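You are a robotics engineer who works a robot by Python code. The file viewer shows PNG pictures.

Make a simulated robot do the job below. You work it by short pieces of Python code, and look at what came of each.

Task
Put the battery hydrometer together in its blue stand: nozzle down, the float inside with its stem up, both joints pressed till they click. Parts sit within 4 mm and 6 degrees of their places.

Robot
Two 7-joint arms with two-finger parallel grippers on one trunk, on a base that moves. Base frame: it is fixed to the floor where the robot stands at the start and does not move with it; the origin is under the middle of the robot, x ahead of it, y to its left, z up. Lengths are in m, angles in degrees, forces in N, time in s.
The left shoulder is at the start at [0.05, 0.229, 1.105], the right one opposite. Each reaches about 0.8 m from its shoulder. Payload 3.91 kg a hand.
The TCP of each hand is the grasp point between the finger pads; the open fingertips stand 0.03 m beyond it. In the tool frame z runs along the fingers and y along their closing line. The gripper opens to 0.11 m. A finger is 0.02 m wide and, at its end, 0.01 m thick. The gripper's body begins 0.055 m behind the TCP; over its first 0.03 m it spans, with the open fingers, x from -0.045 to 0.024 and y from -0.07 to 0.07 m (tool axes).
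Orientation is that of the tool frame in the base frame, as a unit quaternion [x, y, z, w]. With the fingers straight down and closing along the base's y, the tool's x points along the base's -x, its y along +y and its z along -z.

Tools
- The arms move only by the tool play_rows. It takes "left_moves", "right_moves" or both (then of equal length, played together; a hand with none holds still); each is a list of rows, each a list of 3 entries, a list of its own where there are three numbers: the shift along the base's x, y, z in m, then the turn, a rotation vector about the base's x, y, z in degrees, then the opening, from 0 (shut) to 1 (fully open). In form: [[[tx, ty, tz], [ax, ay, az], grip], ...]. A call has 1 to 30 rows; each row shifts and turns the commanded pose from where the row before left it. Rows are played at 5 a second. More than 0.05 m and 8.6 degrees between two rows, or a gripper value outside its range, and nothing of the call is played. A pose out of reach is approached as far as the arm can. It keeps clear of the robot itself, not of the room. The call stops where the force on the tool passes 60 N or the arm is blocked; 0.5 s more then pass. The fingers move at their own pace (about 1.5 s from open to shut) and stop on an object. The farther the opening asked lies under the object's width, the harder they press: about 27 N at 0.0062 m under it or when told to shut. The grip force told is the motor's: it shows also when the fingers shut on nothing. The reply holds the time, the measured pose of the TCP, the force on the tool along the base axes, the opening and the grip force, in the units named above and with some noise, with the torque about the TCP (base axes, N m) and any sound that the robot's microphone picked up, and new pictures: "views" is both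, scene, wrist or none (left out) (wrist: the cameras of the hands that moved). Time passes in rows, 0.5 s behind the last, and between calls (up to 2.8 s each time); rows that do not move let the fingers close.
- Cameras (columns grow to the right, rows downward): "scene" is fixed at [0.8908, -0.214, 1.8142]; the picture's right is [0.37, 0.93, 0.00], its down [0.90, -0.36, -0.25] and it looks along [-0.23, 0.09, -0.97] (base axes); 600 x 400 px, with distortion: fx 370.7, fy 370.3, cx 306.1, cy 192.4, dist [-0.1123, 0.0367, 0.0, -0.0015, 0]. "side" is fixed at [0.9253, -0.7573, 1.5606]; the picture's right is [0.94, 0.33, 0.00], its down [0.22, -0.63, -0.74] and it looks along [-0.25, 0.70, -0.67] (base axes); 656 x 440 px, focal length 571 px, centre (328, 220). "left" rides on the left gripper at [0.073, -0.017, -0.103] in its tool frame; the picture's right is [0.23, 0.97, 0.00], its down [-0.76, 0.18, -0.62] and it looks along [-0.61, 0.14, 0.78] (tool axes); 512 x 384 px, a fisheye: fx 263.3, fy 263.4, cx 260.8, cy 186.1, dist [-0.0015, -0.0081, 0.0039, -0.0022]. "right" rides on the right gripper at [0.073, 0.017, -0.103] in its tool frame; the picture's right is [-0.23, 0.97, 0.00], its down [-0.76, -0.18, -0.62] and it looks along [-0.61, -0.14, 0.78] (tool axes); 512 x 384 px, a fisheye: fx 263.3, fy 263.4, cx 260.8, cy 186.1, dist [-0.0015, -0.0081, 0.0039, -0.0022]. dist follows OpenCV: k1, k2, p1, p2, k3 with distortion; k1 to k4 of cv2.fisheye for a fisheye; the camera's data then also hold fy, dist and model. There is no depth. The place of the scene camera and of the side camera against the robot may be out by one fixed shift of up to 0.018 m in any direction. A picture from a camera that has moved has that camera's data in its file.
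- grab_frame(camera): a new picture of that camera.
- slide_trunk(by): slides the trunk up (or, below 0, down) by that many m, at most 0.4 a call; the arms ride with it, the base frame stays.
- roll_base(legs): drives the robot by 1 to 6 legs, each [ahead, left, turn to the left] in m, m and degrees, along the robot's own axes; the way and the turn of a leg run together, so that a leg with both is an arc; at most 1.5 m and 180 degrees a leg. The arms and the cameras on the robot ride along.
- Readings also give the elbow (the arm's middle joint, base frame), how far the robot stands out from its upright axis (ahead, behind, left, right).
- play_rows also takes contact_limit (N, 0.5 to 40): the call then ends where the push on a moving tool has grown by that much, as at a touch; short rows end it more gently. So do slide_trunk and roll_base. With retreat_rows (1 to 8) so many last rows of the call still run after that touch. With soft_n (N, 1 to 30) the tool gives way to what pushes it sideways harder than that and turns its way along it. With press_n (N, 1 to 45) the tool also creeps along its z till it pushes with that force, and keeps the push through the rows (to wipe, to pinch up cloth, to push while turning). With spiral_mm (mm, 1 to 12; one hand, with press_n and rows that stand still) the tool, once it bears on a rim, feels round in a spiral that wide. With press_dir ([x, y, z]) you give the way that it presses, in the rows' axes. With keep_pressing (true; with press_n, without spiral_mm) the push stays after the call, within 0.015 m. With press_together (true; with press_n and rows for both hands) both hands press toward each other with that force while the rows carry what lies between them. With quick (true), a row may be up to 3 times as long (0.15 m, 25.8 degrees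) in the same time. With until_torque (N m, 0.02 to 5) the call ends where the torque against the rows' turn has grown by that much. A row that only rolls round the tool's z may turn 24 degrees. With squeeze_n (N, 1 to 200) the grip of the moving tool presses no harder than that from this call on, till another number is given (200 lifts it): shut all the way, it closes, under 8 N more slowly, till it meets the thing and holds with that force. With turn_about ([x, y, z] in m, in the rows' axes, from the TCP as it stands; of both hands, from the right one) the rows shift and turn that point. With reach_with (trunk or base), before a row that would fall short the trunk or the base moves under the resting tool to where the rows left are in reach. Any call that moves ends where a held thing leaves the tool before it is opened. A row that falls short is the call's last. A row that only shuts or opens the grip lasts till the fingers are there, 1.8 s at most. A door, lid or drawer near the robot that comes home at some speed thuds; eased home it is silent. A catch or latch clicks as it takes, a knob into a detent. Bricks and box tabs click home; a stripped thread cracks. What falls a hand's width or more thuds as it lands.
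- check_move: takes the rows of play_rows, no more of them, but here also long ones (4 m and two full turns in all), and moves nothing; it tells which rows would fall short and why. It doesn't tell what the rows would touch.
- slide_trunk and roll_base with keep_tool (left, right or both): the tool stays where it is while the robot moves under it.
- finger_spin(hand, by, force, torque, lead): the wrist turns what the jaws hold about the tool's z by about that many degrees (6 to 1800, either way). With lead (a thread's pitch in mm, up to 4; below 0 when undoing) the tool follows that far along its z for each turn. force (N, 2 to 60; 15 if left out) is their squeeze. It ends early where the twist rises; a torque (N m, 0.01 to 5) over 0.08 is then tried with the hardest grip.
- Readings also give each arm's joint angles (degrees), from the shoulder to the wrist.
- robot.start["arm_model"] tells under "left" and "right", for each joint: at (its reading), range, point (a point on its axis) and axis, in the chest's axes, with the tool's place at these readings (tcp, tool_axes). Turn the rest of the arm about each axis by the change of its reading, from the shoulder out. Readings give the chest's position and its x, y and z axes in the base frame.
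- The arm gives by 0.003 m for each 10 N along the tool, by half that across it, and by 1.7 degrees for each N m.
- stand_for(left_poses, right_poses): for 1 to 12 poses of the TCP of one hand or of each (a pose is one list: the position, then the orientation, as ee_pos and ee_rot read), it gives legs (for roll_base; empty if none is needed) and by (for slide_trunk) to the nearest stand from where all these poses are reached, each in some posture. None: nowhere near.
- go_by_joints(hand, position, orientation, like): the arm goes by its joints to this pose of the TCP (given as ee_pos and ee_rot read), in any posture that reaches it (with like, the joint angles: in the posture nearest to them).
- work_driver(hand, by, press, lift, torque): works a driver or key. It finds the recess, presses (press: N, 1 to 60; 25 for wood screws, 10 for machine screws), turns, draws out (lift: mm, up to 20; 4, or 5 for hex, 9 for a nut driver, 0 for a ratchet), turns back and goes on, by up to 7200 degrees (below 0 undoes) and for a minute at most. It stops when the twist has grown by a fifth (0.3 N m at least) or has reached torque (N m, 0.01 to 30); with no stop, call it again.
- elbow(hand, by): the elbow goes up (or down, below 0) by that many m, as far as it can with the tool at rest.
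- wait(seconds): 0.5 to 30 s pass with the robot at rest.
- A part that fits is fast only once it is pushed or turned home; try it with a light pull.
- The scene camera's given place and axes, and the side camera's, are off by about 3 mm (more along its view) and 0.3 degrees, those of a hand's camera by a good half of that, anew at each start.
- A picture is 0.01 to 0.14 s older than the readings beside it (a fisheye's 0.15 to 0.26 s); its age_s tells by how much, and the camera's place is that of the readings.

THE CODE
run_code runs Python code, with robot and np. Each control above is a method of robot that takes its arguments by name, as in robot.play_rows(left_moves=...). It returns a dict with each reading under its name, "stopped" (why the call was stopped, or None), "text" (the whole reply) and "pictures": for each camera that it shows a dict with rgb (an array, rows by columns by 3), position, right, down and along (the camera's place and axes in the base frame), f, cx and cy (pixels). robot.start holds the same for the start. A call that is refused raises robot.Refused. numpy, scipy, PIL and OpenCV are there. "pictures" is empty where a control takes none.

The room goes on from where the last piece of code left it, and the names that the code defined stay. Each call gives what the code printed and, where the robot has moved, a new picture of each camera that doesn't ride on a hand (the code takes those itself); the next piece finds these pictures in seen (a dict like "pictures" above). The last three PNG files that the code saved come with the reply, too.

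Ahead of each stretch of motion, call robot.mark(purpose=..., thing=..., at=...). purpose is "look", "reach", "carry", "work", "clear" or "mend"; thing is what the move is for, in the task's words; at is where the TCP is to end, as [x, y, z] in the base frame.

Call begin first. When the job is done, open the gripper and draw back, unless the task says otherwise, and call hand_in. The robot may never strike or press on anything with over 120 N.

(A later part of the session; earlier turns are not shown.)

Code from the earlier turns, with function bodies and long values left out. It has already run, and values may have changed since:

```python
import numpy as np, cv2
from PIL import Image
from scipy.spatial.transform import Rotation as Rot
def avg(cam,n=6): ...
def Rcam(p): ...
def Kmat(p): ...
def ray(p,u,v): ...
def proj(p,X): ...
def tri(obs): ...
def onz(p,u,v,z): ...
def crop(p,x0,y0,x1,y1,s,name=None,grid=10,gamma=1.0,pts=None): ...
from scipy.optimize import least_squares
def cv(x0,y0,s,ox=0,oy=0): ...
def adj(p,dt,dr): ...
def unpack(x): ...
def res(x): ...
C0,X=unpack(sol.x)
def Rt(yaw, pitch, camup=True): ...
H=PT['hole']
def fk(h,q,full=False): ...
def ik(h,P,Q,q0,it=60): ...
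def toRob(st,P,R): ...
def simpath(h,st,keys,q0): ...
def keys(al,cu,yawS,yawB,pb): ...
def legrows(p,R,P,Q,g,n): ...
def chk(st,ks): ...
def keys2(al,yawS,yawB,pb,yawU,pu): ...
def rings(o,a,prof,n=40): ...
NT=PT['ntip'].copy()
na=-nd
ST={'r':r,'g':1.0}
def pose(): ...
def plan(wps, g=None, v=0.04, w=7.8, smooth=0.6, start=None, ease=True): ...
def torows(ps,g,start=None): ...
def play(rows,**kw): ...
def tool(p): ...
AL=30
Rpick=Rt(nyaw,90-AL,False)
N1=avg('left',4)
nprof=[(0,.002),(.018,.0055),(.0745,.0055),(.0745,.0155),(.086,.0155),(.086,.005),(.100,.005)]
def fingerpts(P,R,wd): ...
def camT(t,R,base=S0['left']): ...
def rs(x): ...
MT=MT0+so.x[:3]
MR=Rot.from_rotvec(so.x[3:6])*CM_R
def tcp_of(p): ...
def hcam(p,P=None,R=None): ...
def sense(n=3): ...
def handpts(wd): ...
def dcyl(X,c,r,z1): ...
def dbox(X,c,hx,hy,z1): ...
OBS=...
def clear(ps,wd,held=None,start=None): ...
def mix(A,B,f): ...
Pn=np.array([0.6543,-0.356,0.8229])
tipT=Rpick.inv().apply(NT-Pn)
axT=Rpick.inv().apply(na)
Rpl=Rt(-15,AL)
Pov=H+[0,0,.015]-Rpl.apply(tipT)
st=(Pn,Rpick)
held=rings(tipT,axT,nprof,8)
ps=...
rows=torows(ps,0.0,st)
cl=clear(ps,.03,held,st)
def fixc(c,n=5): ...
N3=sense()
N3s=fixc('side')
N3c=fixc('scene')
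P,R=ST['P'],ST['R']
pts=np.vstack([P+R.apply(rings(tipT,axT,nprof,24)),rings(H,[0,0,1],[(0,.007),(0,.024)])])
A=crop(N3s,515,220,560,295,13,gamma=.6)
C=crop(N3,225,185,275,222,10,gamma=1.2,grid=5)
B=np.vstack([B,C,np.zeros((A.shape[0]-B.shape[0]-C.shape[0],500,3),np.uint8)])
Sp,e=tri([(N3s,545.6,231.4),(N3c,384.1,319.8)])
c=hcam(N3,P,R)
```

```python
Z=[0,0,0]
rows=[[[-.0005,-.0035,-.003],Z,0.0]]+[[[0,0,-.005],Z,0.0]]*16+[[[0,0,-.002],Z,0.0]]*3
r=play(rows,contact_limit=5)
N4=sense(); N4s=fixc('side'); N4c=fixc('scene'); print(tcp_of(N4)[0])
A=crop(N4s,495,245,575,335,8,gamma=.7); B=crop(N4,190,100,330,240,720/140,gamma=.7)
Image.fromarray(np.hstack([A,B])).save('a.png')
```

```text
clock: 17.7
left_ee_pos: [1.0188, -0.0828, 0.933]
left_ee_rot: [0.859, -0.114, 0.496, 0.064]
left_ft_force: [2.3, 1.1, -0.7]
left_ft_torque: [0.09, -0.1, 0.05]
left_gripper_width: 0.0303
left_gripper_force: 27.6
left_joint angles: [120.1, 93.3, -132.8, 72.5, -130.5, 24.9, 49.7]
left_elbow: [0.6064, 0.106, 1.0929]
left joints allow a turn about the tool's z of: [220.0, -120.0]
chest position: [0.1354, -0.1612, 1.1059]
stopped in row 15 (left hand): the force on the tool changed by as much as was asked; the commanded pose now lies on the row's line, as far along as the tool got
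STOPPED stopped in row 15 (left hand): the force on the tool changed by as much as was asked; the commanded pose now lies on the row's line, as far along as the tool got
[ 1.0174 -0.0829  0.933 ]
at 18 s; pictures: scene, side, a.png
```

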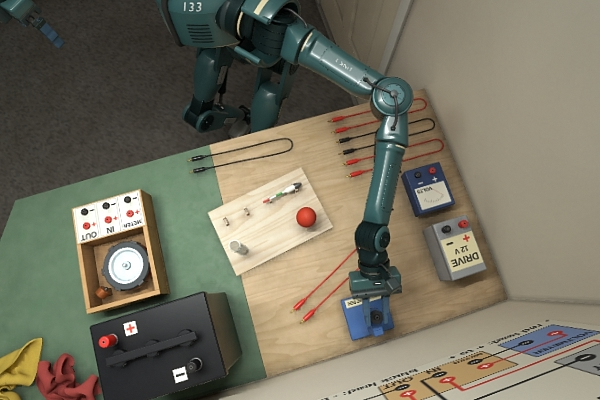

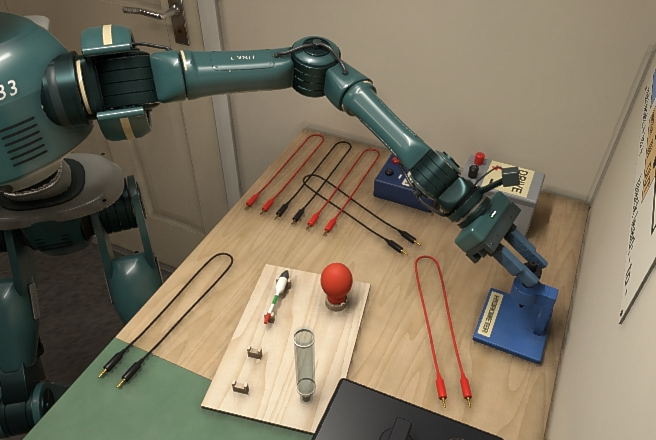

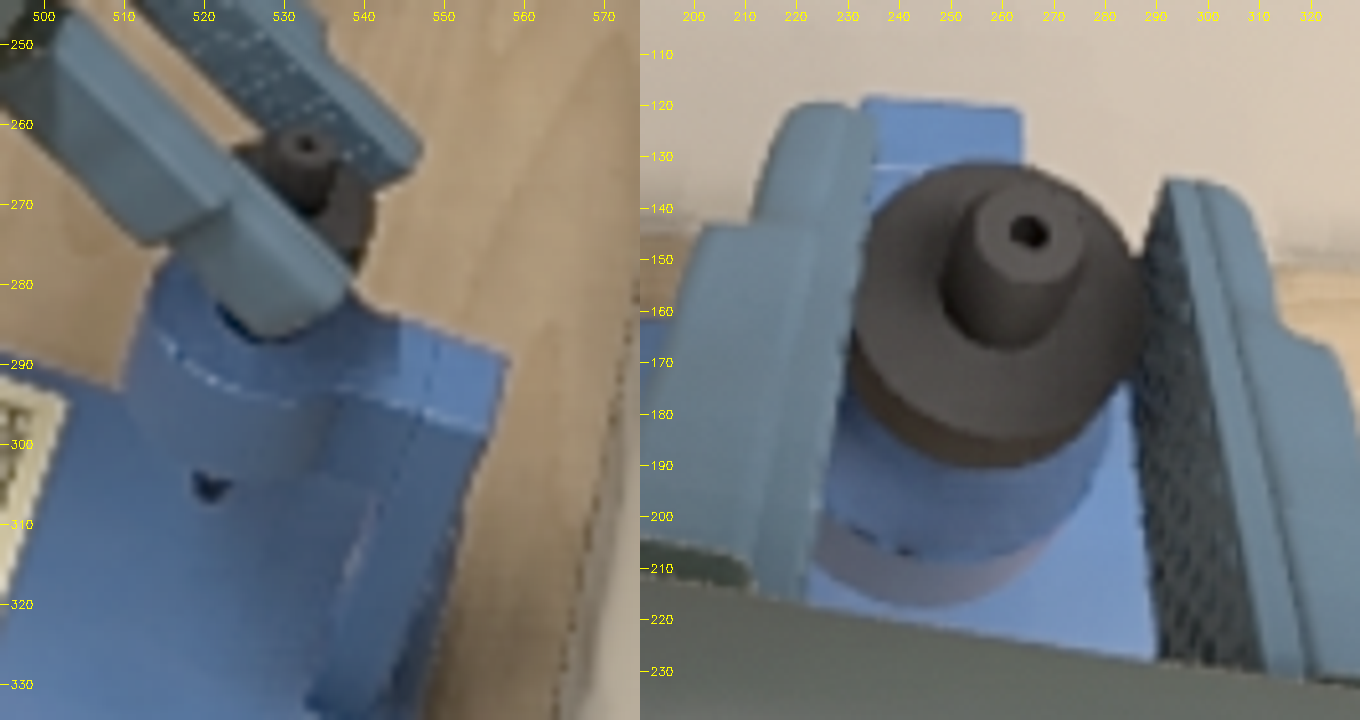

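```python
print(onz(N4s,532.7,262.7,0.9959-.062))
rows=[[[.0008,.0003,-.002],Z,0.0]]+[[[0,0,-.004],Z,0.0]]*4+[[[0,0,-.002],Z,0.0]]*4
r=play(rows,contact_limit=7)
N5=sense(); N5s=fixc('side'); N5c=fixc('scene'); print(tcp_of(N5)[0])
A=crop(N5s,495,245,575,335,8,gamma=.7); B=crop(N5,190,100,330,240,720/140,gamma=.7)
Image.fromarray(np.hstack([A,B])).save('a.png')
```

```text
[ 1.0293 -0.0871  0.9339]
clock: 19.9
left_ee_pos: [1.0196, -0.0826, 0.914]
left_ee_rot: [0.858, -0.114, 0.496, 0.065]
left_ft_force: [-1.6, 3.0, 1.7]
left_ft_torque: [-0.01, 0.02, 0.01]
left_gripper_width: 0.0304
left_gripper_force: 26.9
left_joint angles: [117.1, 91.3, -135.5, 70.7, -134.0, 20.9, 57.1]
left_elbow: [0.612, 0.0963, 1.0978]
left joints allow a turn about the tool's z of: [230.0, -110.0]
chest position: [0.1354, -0.1596, 1.1061]
stopped in row 9 (left hand): the force on the tool changed by as much as was asked; the commanded pose now lies on the row's line, as far along as the tool got
STOPPED stopped in row 9 (left hand): the force on the tool changed by as much as was asked; the commanded pose now lies on the row's line, as far along as the tool got
[ 1.0179 -0.0829  0.9131]
at 20 s; pictures: scene, side, a.png
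```

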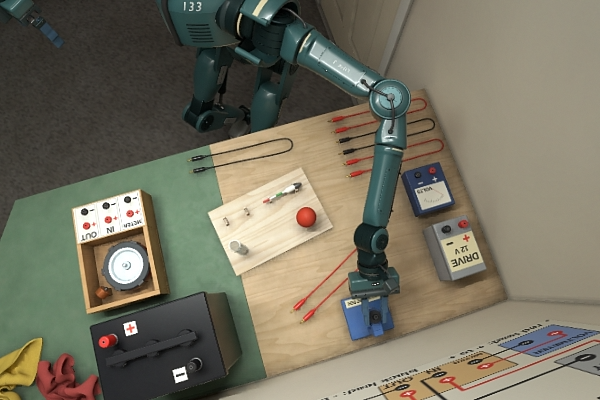

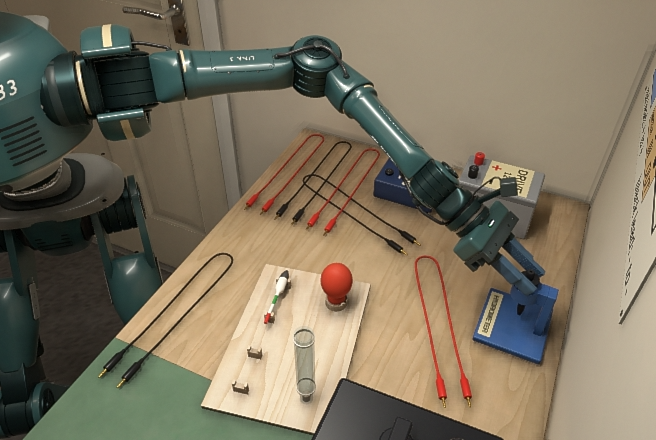

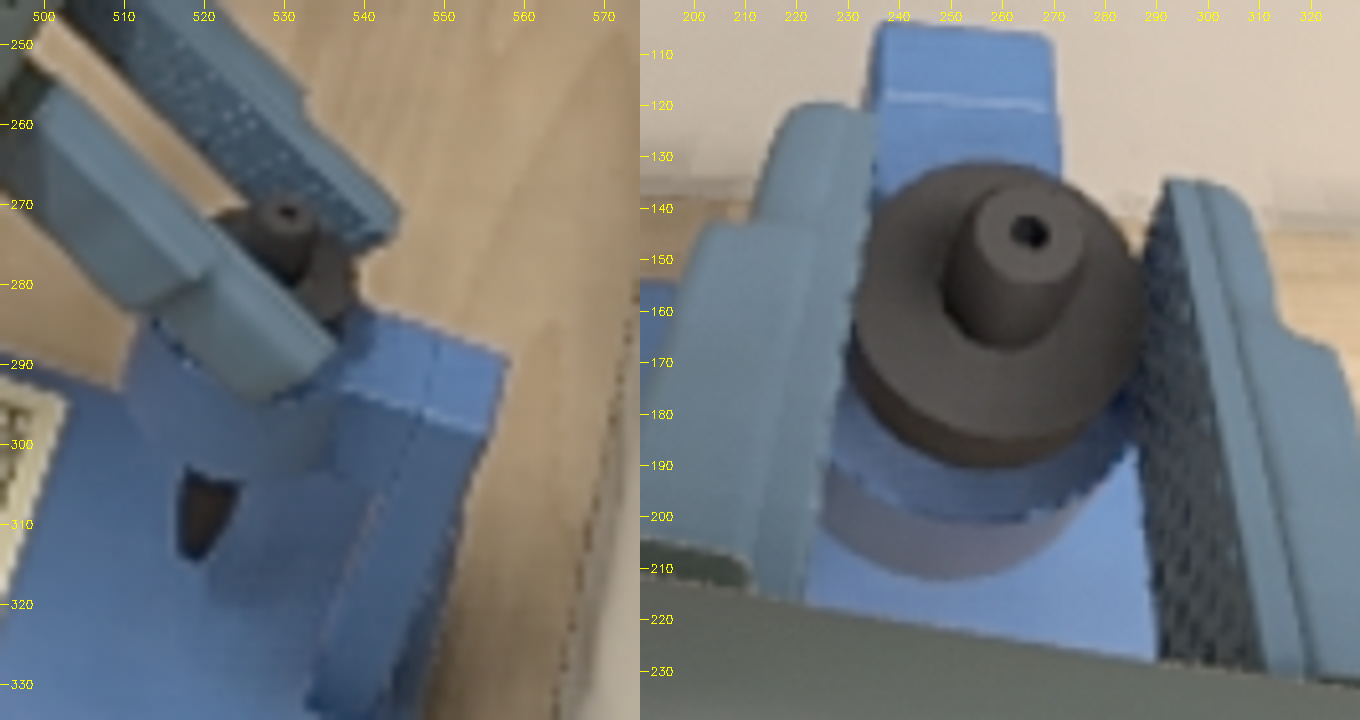

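```python
def online(p,u,v,xy):
    o,d=ray(p,u,v); t=((np.array(xy)-o[:2])@d[:2])/(d[:2]@d[:2]); return o+d*t
print('spigot',online(N5s,530.4,271.2,H[:2]))
BX=np.array([.7533,-.3337,.786])
bprof=[(0,.009),(.016,.009),(.035,.0155),(.148,.0155),(.155,.016)]
pts=rings(BX,[0,0,1],bprof,30)
c1=hcam(N1)
A=crop(C0['side'],285,320,325,410,10,gamma=1.3,pts=proj(C0['side'],pts)); B=crop(N1,55,65,155,215,6,pts=proj(c1,pts),gamma=1.3)
Image.fromarray(np.hstack([A,B])).save('a.png')
A=crop(C0['scene'],222,232,257,262,16,gamma=1.5,pts=proj(C0['scene'],pts),grid=5); B=crop(C0['left'],15,152,85,222,480/70,pts=proj(C0['left'],pts),gamma=1.0)
Image.fromarray(np.hstack([A,B])).save('b.png')
crop(N1,95,68,155,133,16,'c.png',gamma=1.5,grid=5)
```

```text
spigot [ 1.0304 -0.0856  0.9138]
at 20 s; pictures: a.png, b.png, c.png
```

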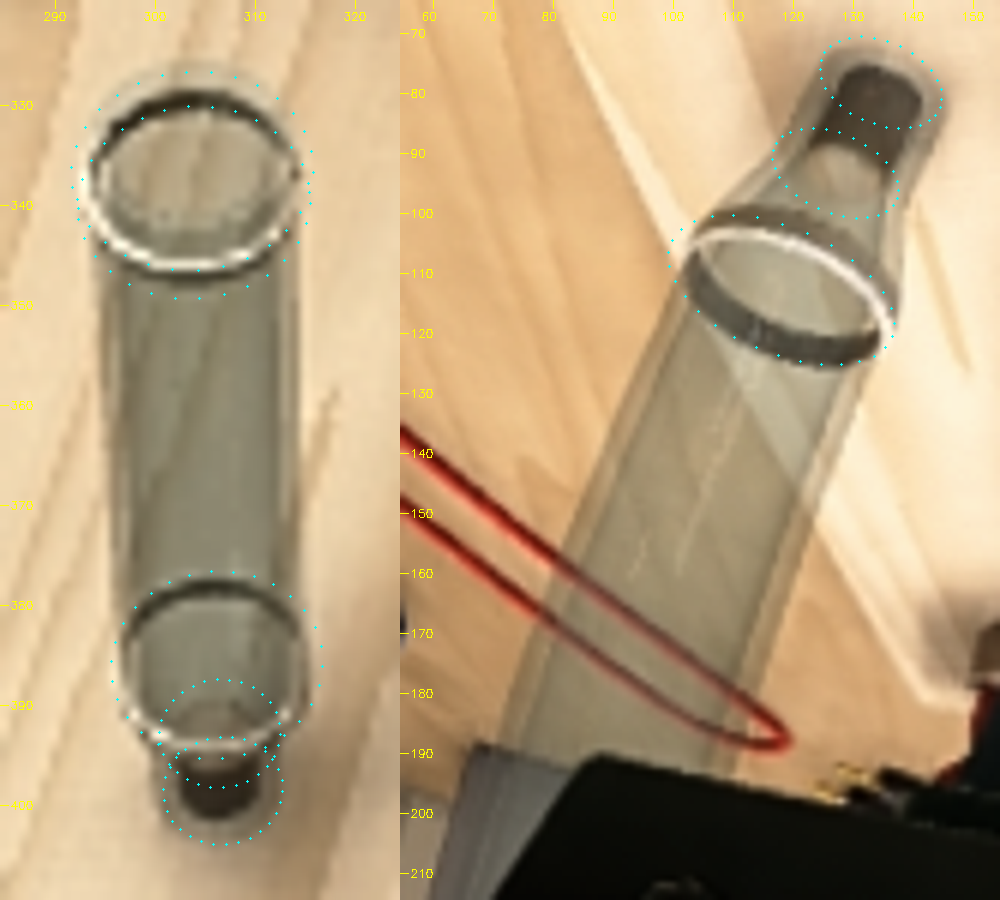

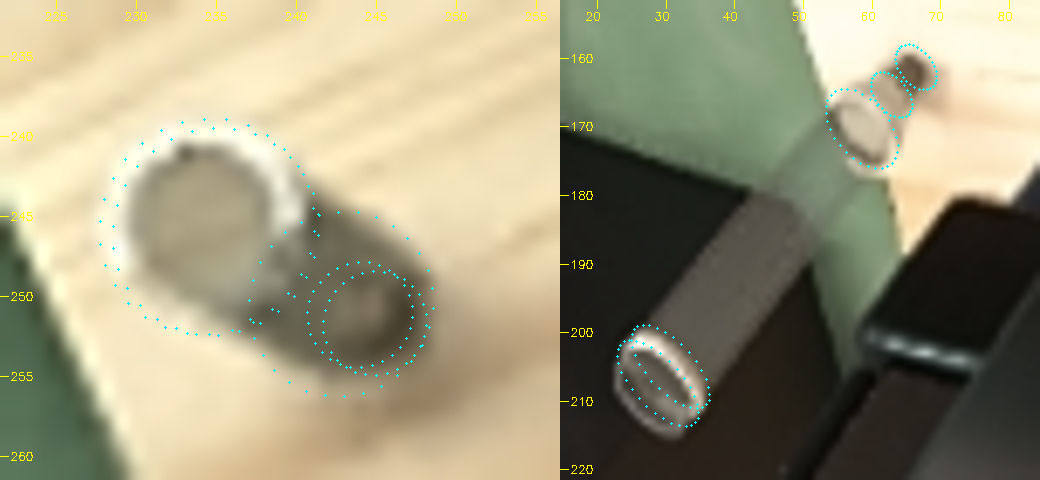

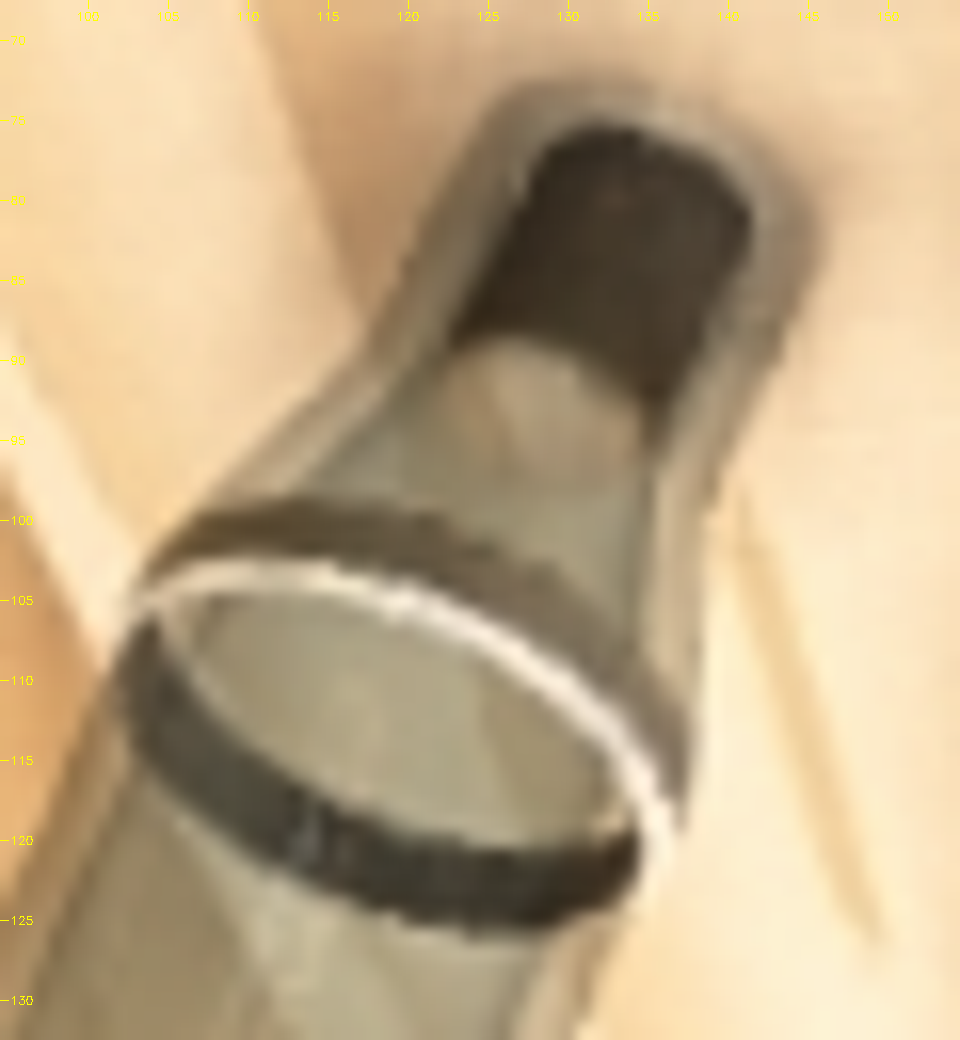

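```python
BX=np.array([.7527,-.3335,.786]); bprof=[(0,.009),(.016,.009),(.034,.014),(.150,.014),(.157,.0148)]
PB=35; Rb=Rt(-50,PB); zb=Rb.as_matrix()[:,2]
BG=BX+[0,0,.072]-0.006*zb
Pc=np.array([1.0187,-0.0827,0.9135]); Rc=ST['R']; st=(Pc,Rc); zs=Rpl.as_matrix()[:,2]
HR=np.array([1.0333,-0.0864])   # hole, in the arm's readings
OBS['nozzle']=lambda X:np.minimum(dcyl(X,HR,.0155,.900),dcyl(X,HR,.006,.914))
rows0=[[[0,0,.001],Z,0.5],[[0,0,.001],Z,0.5],[Z,Z,0.5]]
st1=(Pc+[0,0,.002],Rc)
ps1=plan([(Pc-0.05*zs+[0,0,.01],Rc),(np.array([.80,-.14,1.0]),mix(Rc,Rb,.55)),(BG-0.115*zb+[0,0,.02],Rb),(BG-0.06*zb,Rb)],start=st1,v=.04)
print(len(ps1),clear(ps1,.055,None,st1),robot.check_move(left_moves=rows0+torows(ps1,.5,st1))['text'])
print(clear([(BG,Rb)],.055,None,ps1[-1]))
```

```text
14 {'barrel': (0.02, 14), 'bulb': (0.023, 14), 'board': (0.084, 14), 'batt': (0.142, 14), 'box': (0.216, 14), 'wall': (0.066, 1), 'drive': (0.116, 1), 'stand': (0.012, 1), 'nozzle': (0.012, 1)} every row is in reach
{'barrel': (0.011, 1), 'bulb': (0.018, 1), 'board': (0.05, 1), 'batt': (0.093, 1), 'box': (0.181, 1), 'wall': (0.294, 1), 'drive': (0.35, 1), 'stand': (0.28, 1), 'nozzle': (0.29, 1)}
at 20 s; pictures: scene, side
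```

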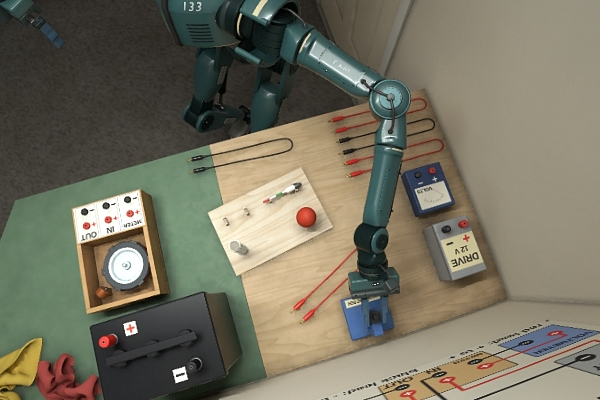

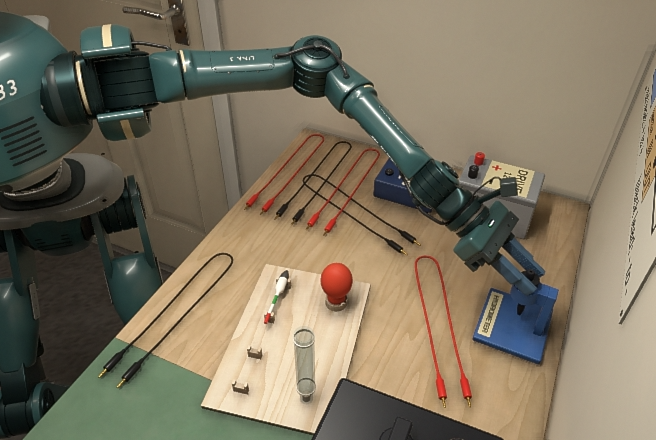

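```python
stn=(0.1348,-0.1607,-54.6,1.106)
for yw,pb,s in [(-50,40,.08),(-40,40,.08),(-35,40,.08),(-35,45,.08),(-42,35,.08)]:
    Rb=Rt(yw,pb); zb=Rb.as_matrix()[:,2]; BG=BX+[0,0,s]-0.006*zb
    ps1=plan([(Pc-0.05*zs+[0,0,.01],Rc),(np.array([.80,-.15,1.01]),mix(Rc,Rb,.55)),(BG-0.115*zb+[0,0,.02],Rb),(BG-0.06*zb,Rb),(BG,Rb)],start=st1,v=.04)
    cl=clear(ps1,.055,None,st1); print(yw,pb,cl['bulb'],cl['barrel'],robot.check_move(left_moves=torows(ps1,.5,st1))['text'])
    simpath('left',stn,[('pre',BG-.06*zb,Rb),('g',BG,Rb),('on',np.r_[HR,.975],Rt(-15,pb))],ST['r']['left_joint angles'])
```

```text
-50 40 (0.031, 16) (0.011, 15) every row is in reach
  pre      turn  36 err 0.000 min6  25 [ 121   94 -136  127 -144   45   61] elbow [0.6  0.11 1.09]
  g        turn   0 err 0.000 min6  37 [ 111   81 -136  116 -153   37   76] elbow [0.64 0.05 1.12]
  on       turn  35 err 0.000 min6  36 [ 130   86 -136   62 -103   38   24] elbow [0.62 0.08 1.12]
-40 40 (0.044, 16) (0.011, 15) every row is in reach
  pre      turn  26 err 0.000 min6  26 [ 119   87 -136  129 -151   56   80] elbow [0.62 0.08 1.11]
  g        turn   0 err 0.000 min6  48 [ 111   76 -136  117 -156   48   90] elbow [0.64 0.03 1.12]
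  on       turn  24 err 0.000 min6  38 [ 130   86 -136   62 -103   38   24] elbow [0.62 0.08 1.12]
-35 40 (0.051, 16) (0.011, 15) every row is in reach
  pre      turn  22 err 0.000 min6  27 [ 118   83 -136  130 -152   62   88] elbow [0.63 0.06 1.12]
  g        turn   0 err 0.000 min6  53 [ 110   74 -136  118 -156   53   95] elbow [0.65 0.02 1.13]
  on       turn  19 err 0.000 min6  38 [ 130   86 -136   62 -103   38   24] elbow [0.62 0.08 1.12]
-35 45 (0.054, 15) (0.011, 16) every row is in reach
  pre      turn  24 err 0.000 min6  27 [ 121   81 -135  127 -142   62   82] elbow [0.63 0.06 1.12]
  g        turn   0 err 0.000 min6  52 [ 112   73 -136  116 -146   53   89] elbow [0.65 0.02 1.13]
  on       turn  20 err 0.000 min6  42 [ 128   83 -135   58  -95   43   18] elbow [0.63 0.07 1.13]
-42 35 (0.034, 16) (0.011, 15) every row is in reach
  pre      turn  27 err 0.000 min6  26 [ 117   90 -138  131 -162   53   84] elbow [0.61 0.09 1.1 ]
  g        turn   0 err 0.009 min6  47 [  79   81 -103  118 -163   48   87] elbow [0.64 0.05 1.09]
  on       turn  27 err 0.000 min6  34 [  95   89 -100   66 -112   34   29] elbow [0.62 0.09 1.1 ]
at 20 s; pictures: scene, side
```

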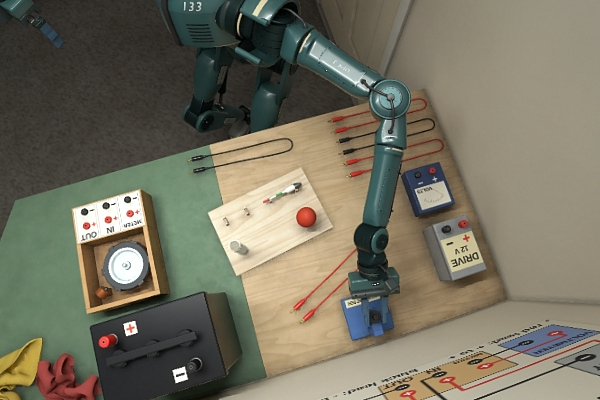

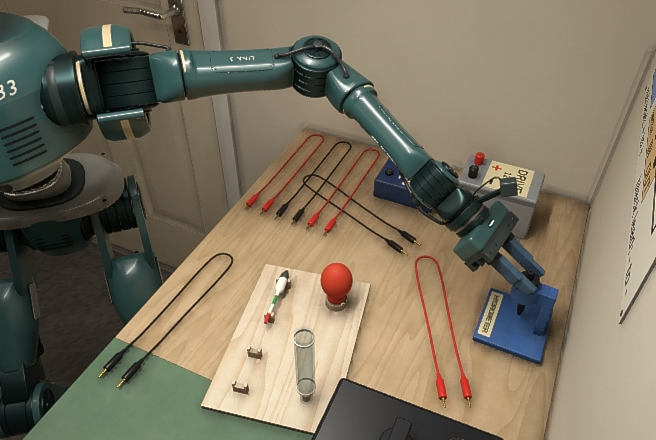

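```python
PB=40; Rb=Rt(-42,PB); zb=Rb.as_matrix()[:,2]; BG=BX+[0,0,.08]-0.006*zb
robot.mark(purpose='clear',thing='nozzle',at=[float(x) for x in Pc+[0,0,.002]])
r=play([[[0,0,.001],Z,0.5],[[0,0,.001],Z,0.5]])
N6=sense(); print(tcp_of(N6)[0])
robot.mark(purpose='reach',thing='barrel',at=[float(x) for x in BG])
assert r['left_gripper_width']>0.04
ps1=plan([(Pc-0.05*zs+[0,0,.01],Rc),(np.array([.80,-.16,1.01]),mix(Rc,Rb,.55)),(BG-0.11*zb+[0,0,.015],Rb),(BG-0.06*zb,Rb)],start=st1,v=.04)
print(clear(ps1,.055,None,st1))
r=play(torows(ps1,.5,st1))
B1=sense(); B1s=fixc('side'); B1c=fixc('scene'); print(tcp_of(B1)[0],ps1[-1][0],np.degrees((ST['R']*Rb.inv()).as_rotvec()))
crop(B1,150,0,380,240,4.5,'a.png',pts=proj(hcam(B1,ST['P'],ST['R']),rings(BX,[0,0,1],bprof)),grid=20)
pts=rings(H-[0,0,.0745],[0,0,1],nprof,24)
A=crop(B1s,500,255,565,325,9,pts=proj(B1s,pts),gamma=.7); B=crop(B1c,355,298,392,333,18,pts=proj(B1c,pts),gamma=.7)
Image.fromarray(np.hstack([A,B])).save('b.png')
```

```text
clock: 20.8
left_ee_pos: [1.0196, -0.0845, 0.9148]
left_ee_rot: [0.859, -0.114, 0.494, 0.065]
left_ft_force: [-0.2, 0.4, 0.2]
left_ft_torque: [0.02, 0.06, 0.04]
left_gripper_width: 0.0555
left_gripper_force: 0.0
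left_joint angles: [117.2, 91.4, -135.1, 70.9, -133.8, 21.2, 56.7]
left_elbow: [0.612, 0.0963, 1.0978]
left joints allow a turn about the tool's z of: [230.0, -110.0]
chest position: [0.1344, -0.1609, 1.1068]
[ 1.0187 -0.0845  0.9146]
{'barrel': (0.019, 14), 'bulb': (0.043, 14), 'board': (0.095, 14), 'batt': (0.14, 14), 'box': (0.21, 14), 'wall': (0.066, 1), 'drive': (0.116, 1), 'stand': (0.012, 1), 'nozzle': (0.012, 1)}
clock: 23.9
left_ee_pos: [0.7169, -0.3014, 0.9072]
left_ee_rot: [0.845, -0.325, 0.397, 0.15]
left_ft_force: [-0.6, 0.1, 0.4]
left_ft_torque: [-0.04, 0.01, 0.0]
left_gripper_width: 0.0555
left_gripper_force: 0.1
left_joint angles: [98.5, 88.6, -115.0, 128.9, -150.4, 54.7, 76.0]
left_elbow: [0.6192, 0.0888, 1.1002]
left joints allow a turn about the tool's z of: [250.0, -90.0]
chest position: [0.1347, -0.1608, 1.1032]
[ 0.7165 -0.3002  0.9068] [ 0.7151 -0.2997  0.9084] [ 0.2368 -0.2859  0.1636]
at 24 s; pictures: scene, side, a.png, b.png
```

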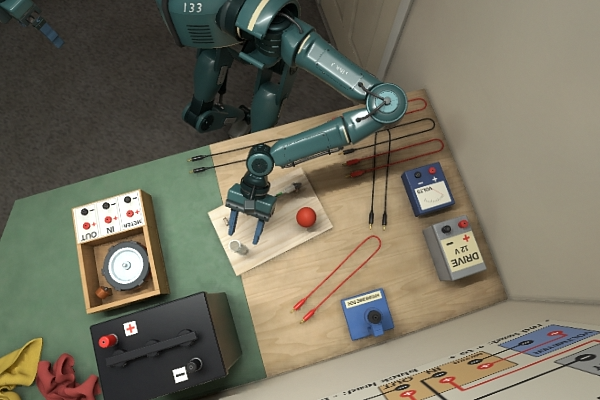

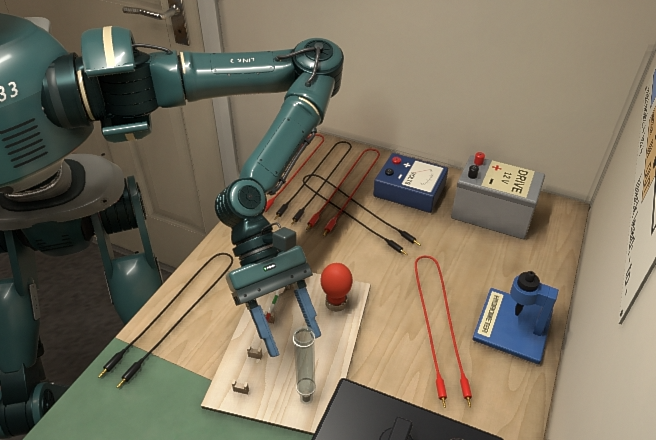

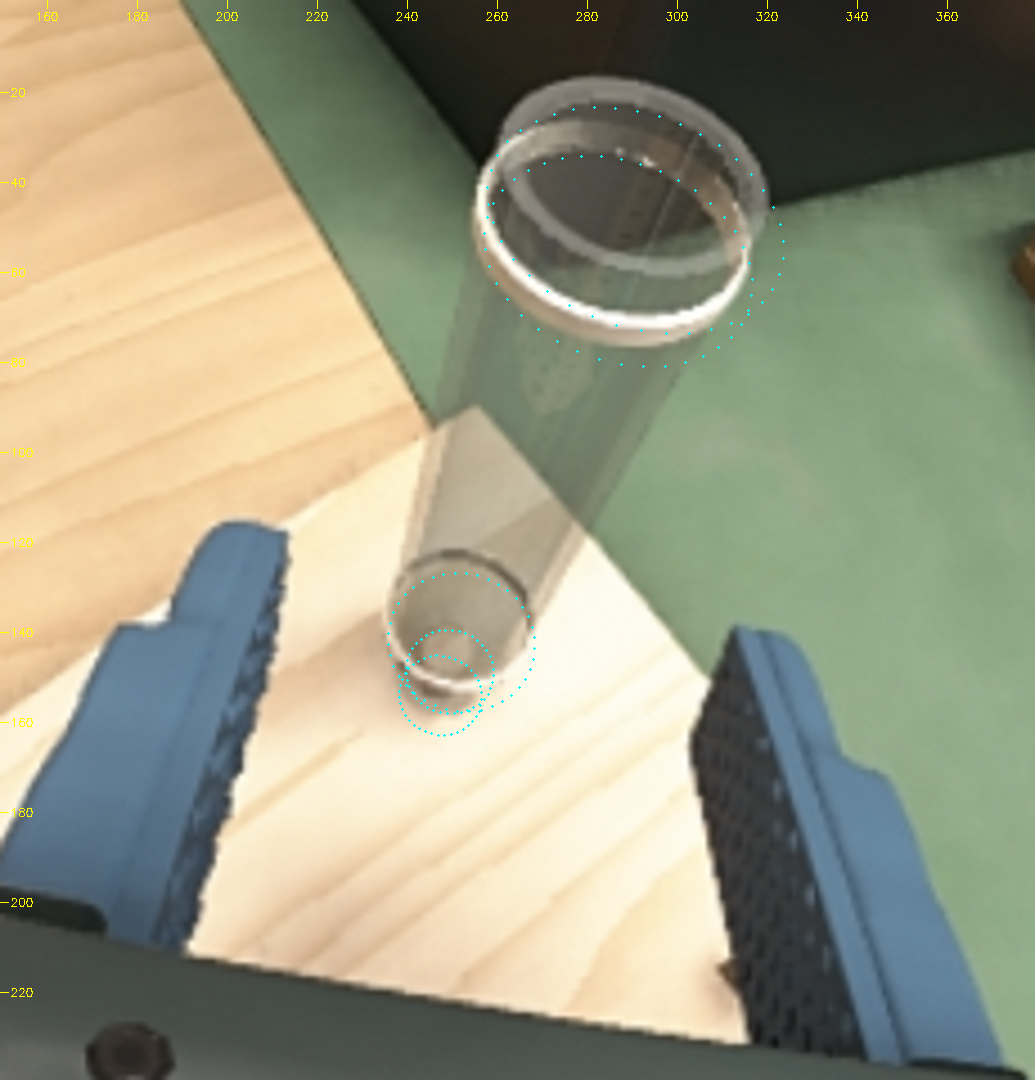

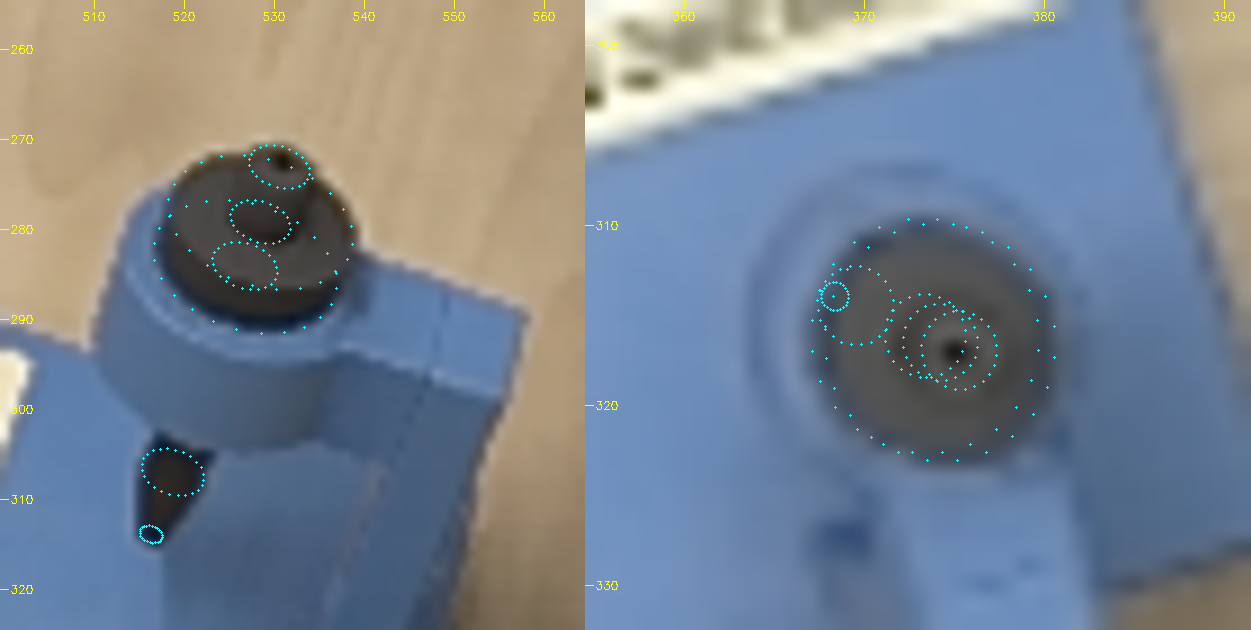

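```python
def bbox(c,o,a,s,rad):
    q=proj(c,rings(o,a,[(s,rad)],90)); return np.r_[q.min(0),q.max(0)]
cB=hcam(B1,ST['P'],ST['R'])
ob=dict(lo=[235.3,121.5,267.8,153.5],up=[254.7,26.5,316.2,76.3],top=[260.3,16.2,320.5,60.7])
def rs(x):
    o=BX+x[:3]; r=[x[2]/.002,x[3]/.0005,x[5]/.0015,x[6]/.002,x[7]/.002]
    a=np.array([x[8],x[9],1]); r+=[x[8]/.01,x[9]/.01]
    for k,s,ra in(('lo',.034+x[5],.0143+x[3]),('up',.151+x[6],.0143+x[3]),('top',.158+x[7],.014+x[3]+x[4])):
        r+=list((bbox(cB,o,a,s,ra)-ob[k])/.6)
    r+=list((proj(cB,o)-[247,150.8])/1.0)
    return r
so=least_squares(rs,np.zeros(10),x_scale=.001); print(so.x*1000,np.round(so.fun,1))
BR=BX+so.x[:3]; print(BR)
pts=rings(BR,[so.x[8],so.x[9],1],bprof)
A=crop(B1,225,5,335,170,6,pts=proj(cB,pts),grid=20); B=crop(B1,228,112,278,170,990/58,gamma=1.8,grid=5)
Image.fromarray(np.hstack([A,B[:990]])).save('a.png')
```

```text
[ 3.3893 -1.5475  1.2728  0.1813 -0.9635  0.5912 -0.3376  1.7503 -6.8245  8.4979] [ 0.6  0.4  0.4 -0.2  0.9 -0.7  0.8 -1.2  0.5  1.1  0.3 -0.7  1.5  0.3 -1.7  0.3  0.2  0.2  0.2 -0.1 -1. ]
[ 0.7561 -0.335   0.7873]
at 24 s; pictures: a.png
```

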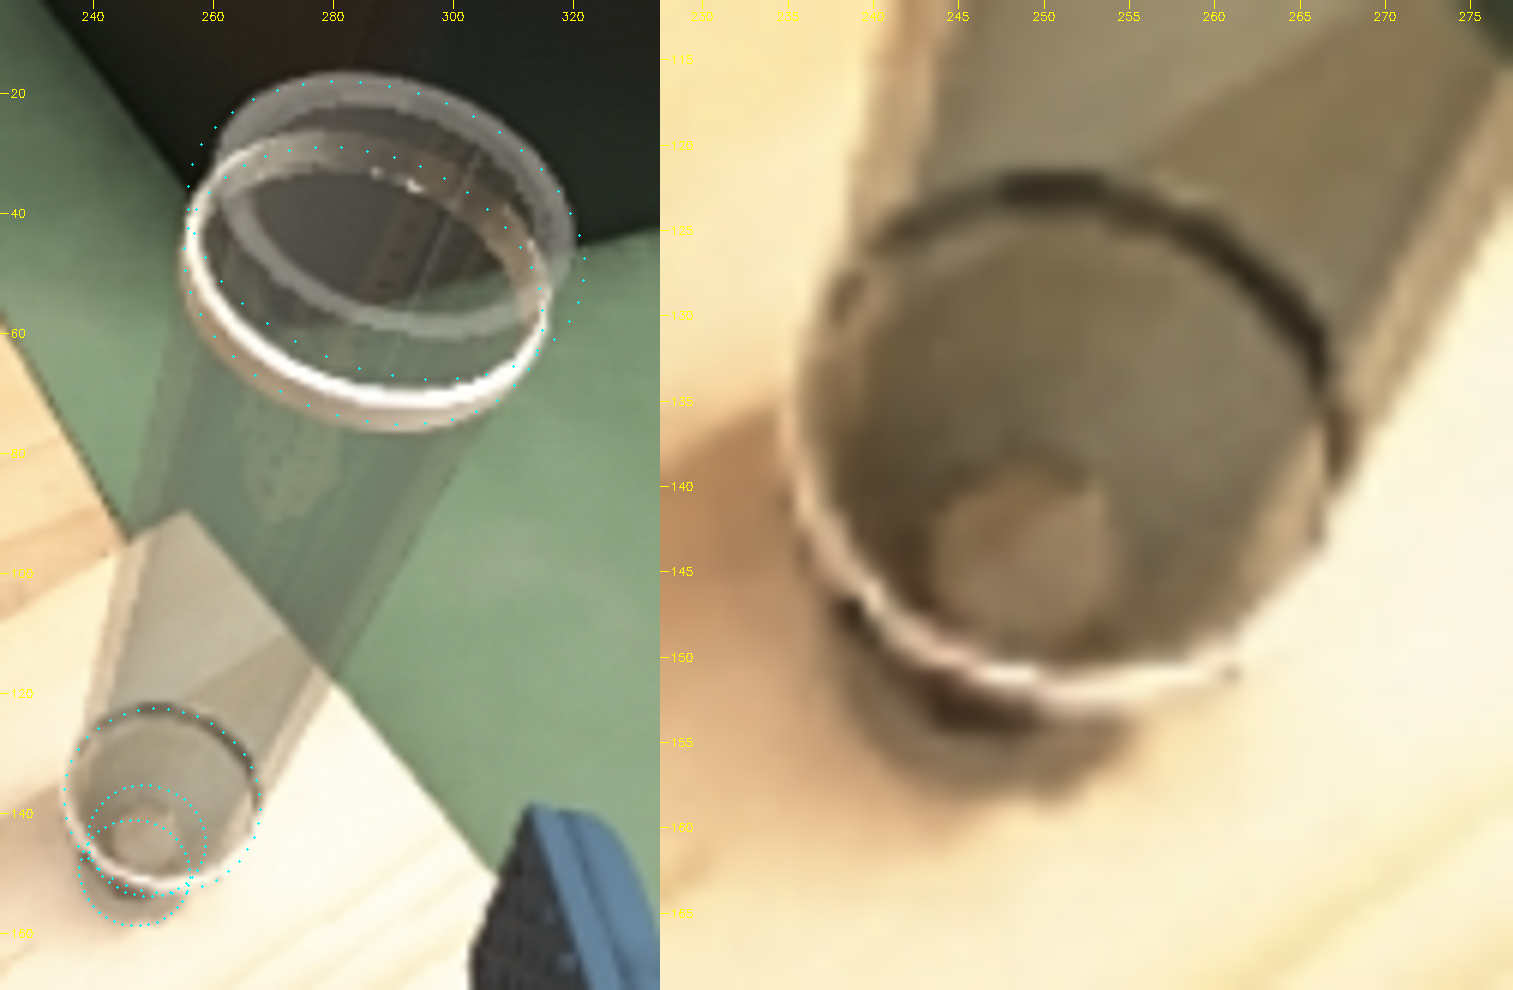

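```python
BG=np.array([.7553,-.3341,.867])-0.006*zb
st=(ST['P'],Rb)
ps=plan([(BG,Rb)],v=0.018,start=st)
rows=torows(ps,0.42,st)+[[Z,Z,0.0],[Z,Z,0.0]]
r=play(rows)
B2=sense(); B2s=fixc('side'); print(tcp_of(B2)[0],BG,np.degrees((ST['R']*Rb.inv()).as_rotvec()))
crop(B2,150,0,380,240,4.5,'a.png',pts=proj(hcam(B2,ST['P'],ST['R']),rings(BR,[0,0,1],bprof)),grid=20)
```

```text
clock: 26.1
left_ee_pos: [0.7501, -0.3324, 0.8746]
left_ee_rot: [0.845, -0.325, 0.397, 0.15]
left_ft_force: [0.3, 0.9, -0.7]
left_mean force: [0.12, -0.48, 0.47]
left_ft_torque: [0.04, 0.01, -0.01]
left_gripper_width: 0.026
left_gripper_force: 27.0
left_joint angles: [93.9, 79.9, -115.7, 117.2, -153.5, 48.5, 80.9]
left_elbow: [0.6397, 0.0433, 1.101]
left joints allow a turn about the tool's z of: [260.0, -90.0]
chest position: [0.1347, -0.1608, 1.1032]
[ 0.749  -0.3328  0.8738] [ 0.7519 -0.331   0.8709] [ 0.1382 -0.2619  0.0696]
at 26 s; pictures: scene, side, a.png
```

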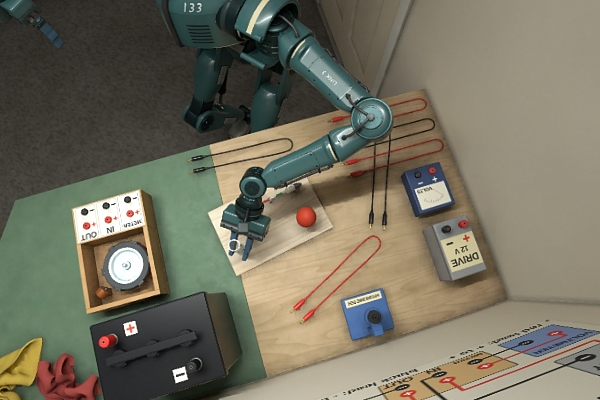

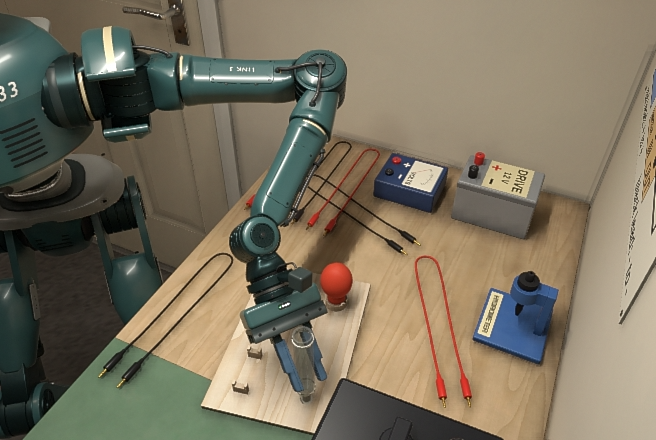

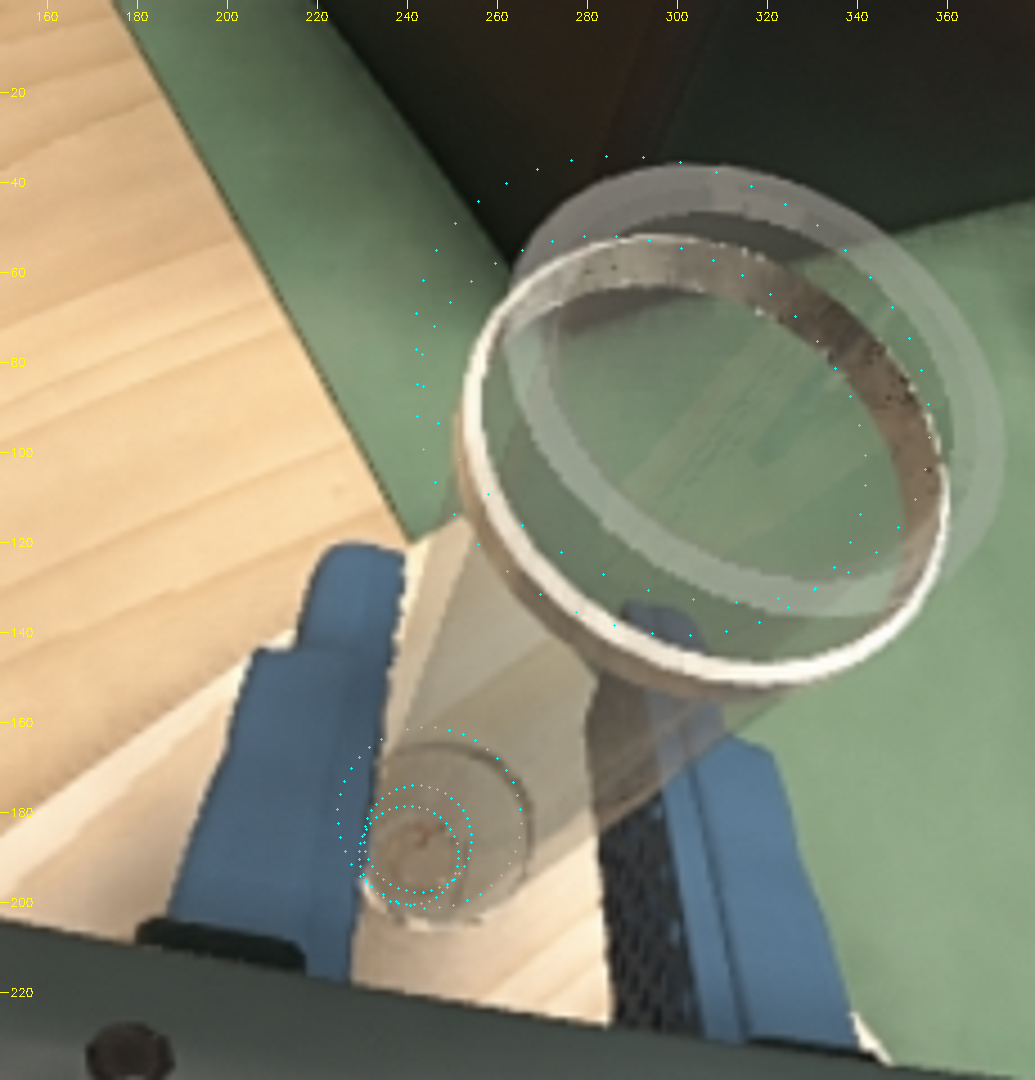

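```python
cT=camT(MT,MR)
ob2=dict(lo=[226.5,163.5,268.5,206.5],up=[250.3,51.3,360.3,154.8],top=[262,35.7,372.8,136.7])
a0=Rb.inv().apply([0,0,1.]); o0=Rb.inv().apply(np.array([.7553,-.3341,.787])-BG); print(o0,a0)
def rs(x):
    a=Rot.from_rotvec([x[3],x[4],0]).apply(a0); o=o0+x[:3]+(a0-a)*.08
    r=[x[0]/.003,x[1]/.0005,x[2]/.003,x[3]/.004,x[4]/.01,x[5]/.0005,x[6]/.001,x[7]/.001,x[8]/.001]
    for k,s,ra in(('lo',.0346,.0145+x[5]),('up',.1507+x[6],.0145+x[5]),('top',.1595+x[7],.0135+x[8])):
        r+=list((bbox(cT,o,a,s,ra)-ob2[k])/(.7 if k=='lo' else 1.2))
    return r
so=least_squares(rs,np.zeros(9),x_scale=.001); x=so.x; print(x*1000,np.round(so.fun,1))
aB=Rot.from_rotvec([x[3],x[4],0]).apply(a0); oB=o0+x[:3]+(a0-aB)*.08; print(oB,aB)
bprof=[(0,.009),(.016,.009),(.0346,.0145),(.1507,.0145),(.1595,.0135)]
crop(B2,215,25,380,220,6,'a.png',pts=proj(cT,rings(oB,aB,bprof)),grid=20,gamma=1.3)
SPf,e=tri([(B1s,530.9,272.4),(B1c,375.05,317.0)]); print(SPf,e)
Rbs=Rt(-15,PB); st=(BG,Rb)
Pbo=np.r_[1.0325,-0.0862,0.913+.014]-Rbs.apply(oB)
ps=plan([(BG+[0,0,.02],Rb),(BG+[0,0,.045],Rb),(np.array([.80,-.28,.99]),mix(Rb,Rbs,.25)),(Pbo+[-.03,-.02,.03],Rbs),(Pbo+[0,0,.012],Rbs),(Pbo,Rbs)],start=st,v=.03)
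OB_b=OBS.pop('barrel'); heldB=rings(oB,aB,bprof,8)
rows=torows(ps,0.0,st); print(len(rows),clear(ps,.026,heldB,st),robot.check_move(left_moves=rows)['text'],Pbo)
print(np.array([r_[0] for r_ in rows[:5]]))
```

```text
[-0.0613 -0.      0.0574] [ 0.766  -0.     -0.6428]
[-0.3823 -0.3175 -2.0363  0.8496  6.3276 -0.0596  0.5123 -0.0422 -0.3078] [-0.1 -0.6 -0.7  0.2  0.6 -0.1  0.5 -0.  -0.3 -0.5  0.2  1.1 -0.  -0.   0.7  0.1 -0.5 -0.2  0.1  0.1 -0.1]
[-0.0613 -0.0004  0.0558] [ 0.762   0.0005 -0.6476]
[ 1.0313 -0.0866  0.9125] [np.float64(0.3), np.float64(0.3)]
18 {'bulb': (0.044, 1), 'board': (0.007, 1), 'batt': (0.089, 4), 'box': (0.192, 1), 'wall': (0.053, 18), 'drive': (0.159, 18), 'stand': (0.042, 18), 'nozzle': (0.013, 18)} every row is in reach [ 1.0292 -0.0857  1.0098]
[[0.     0.0001 0.0109]
 [0.0015 0.0016 0.0237]
 [0.0078 0.0083 0.0235]
 [0.0129 0.0137 0.0213]
 [0.0134 0.0142 0.0202]]
at 26 s; pictures: scene, side, a.png
```

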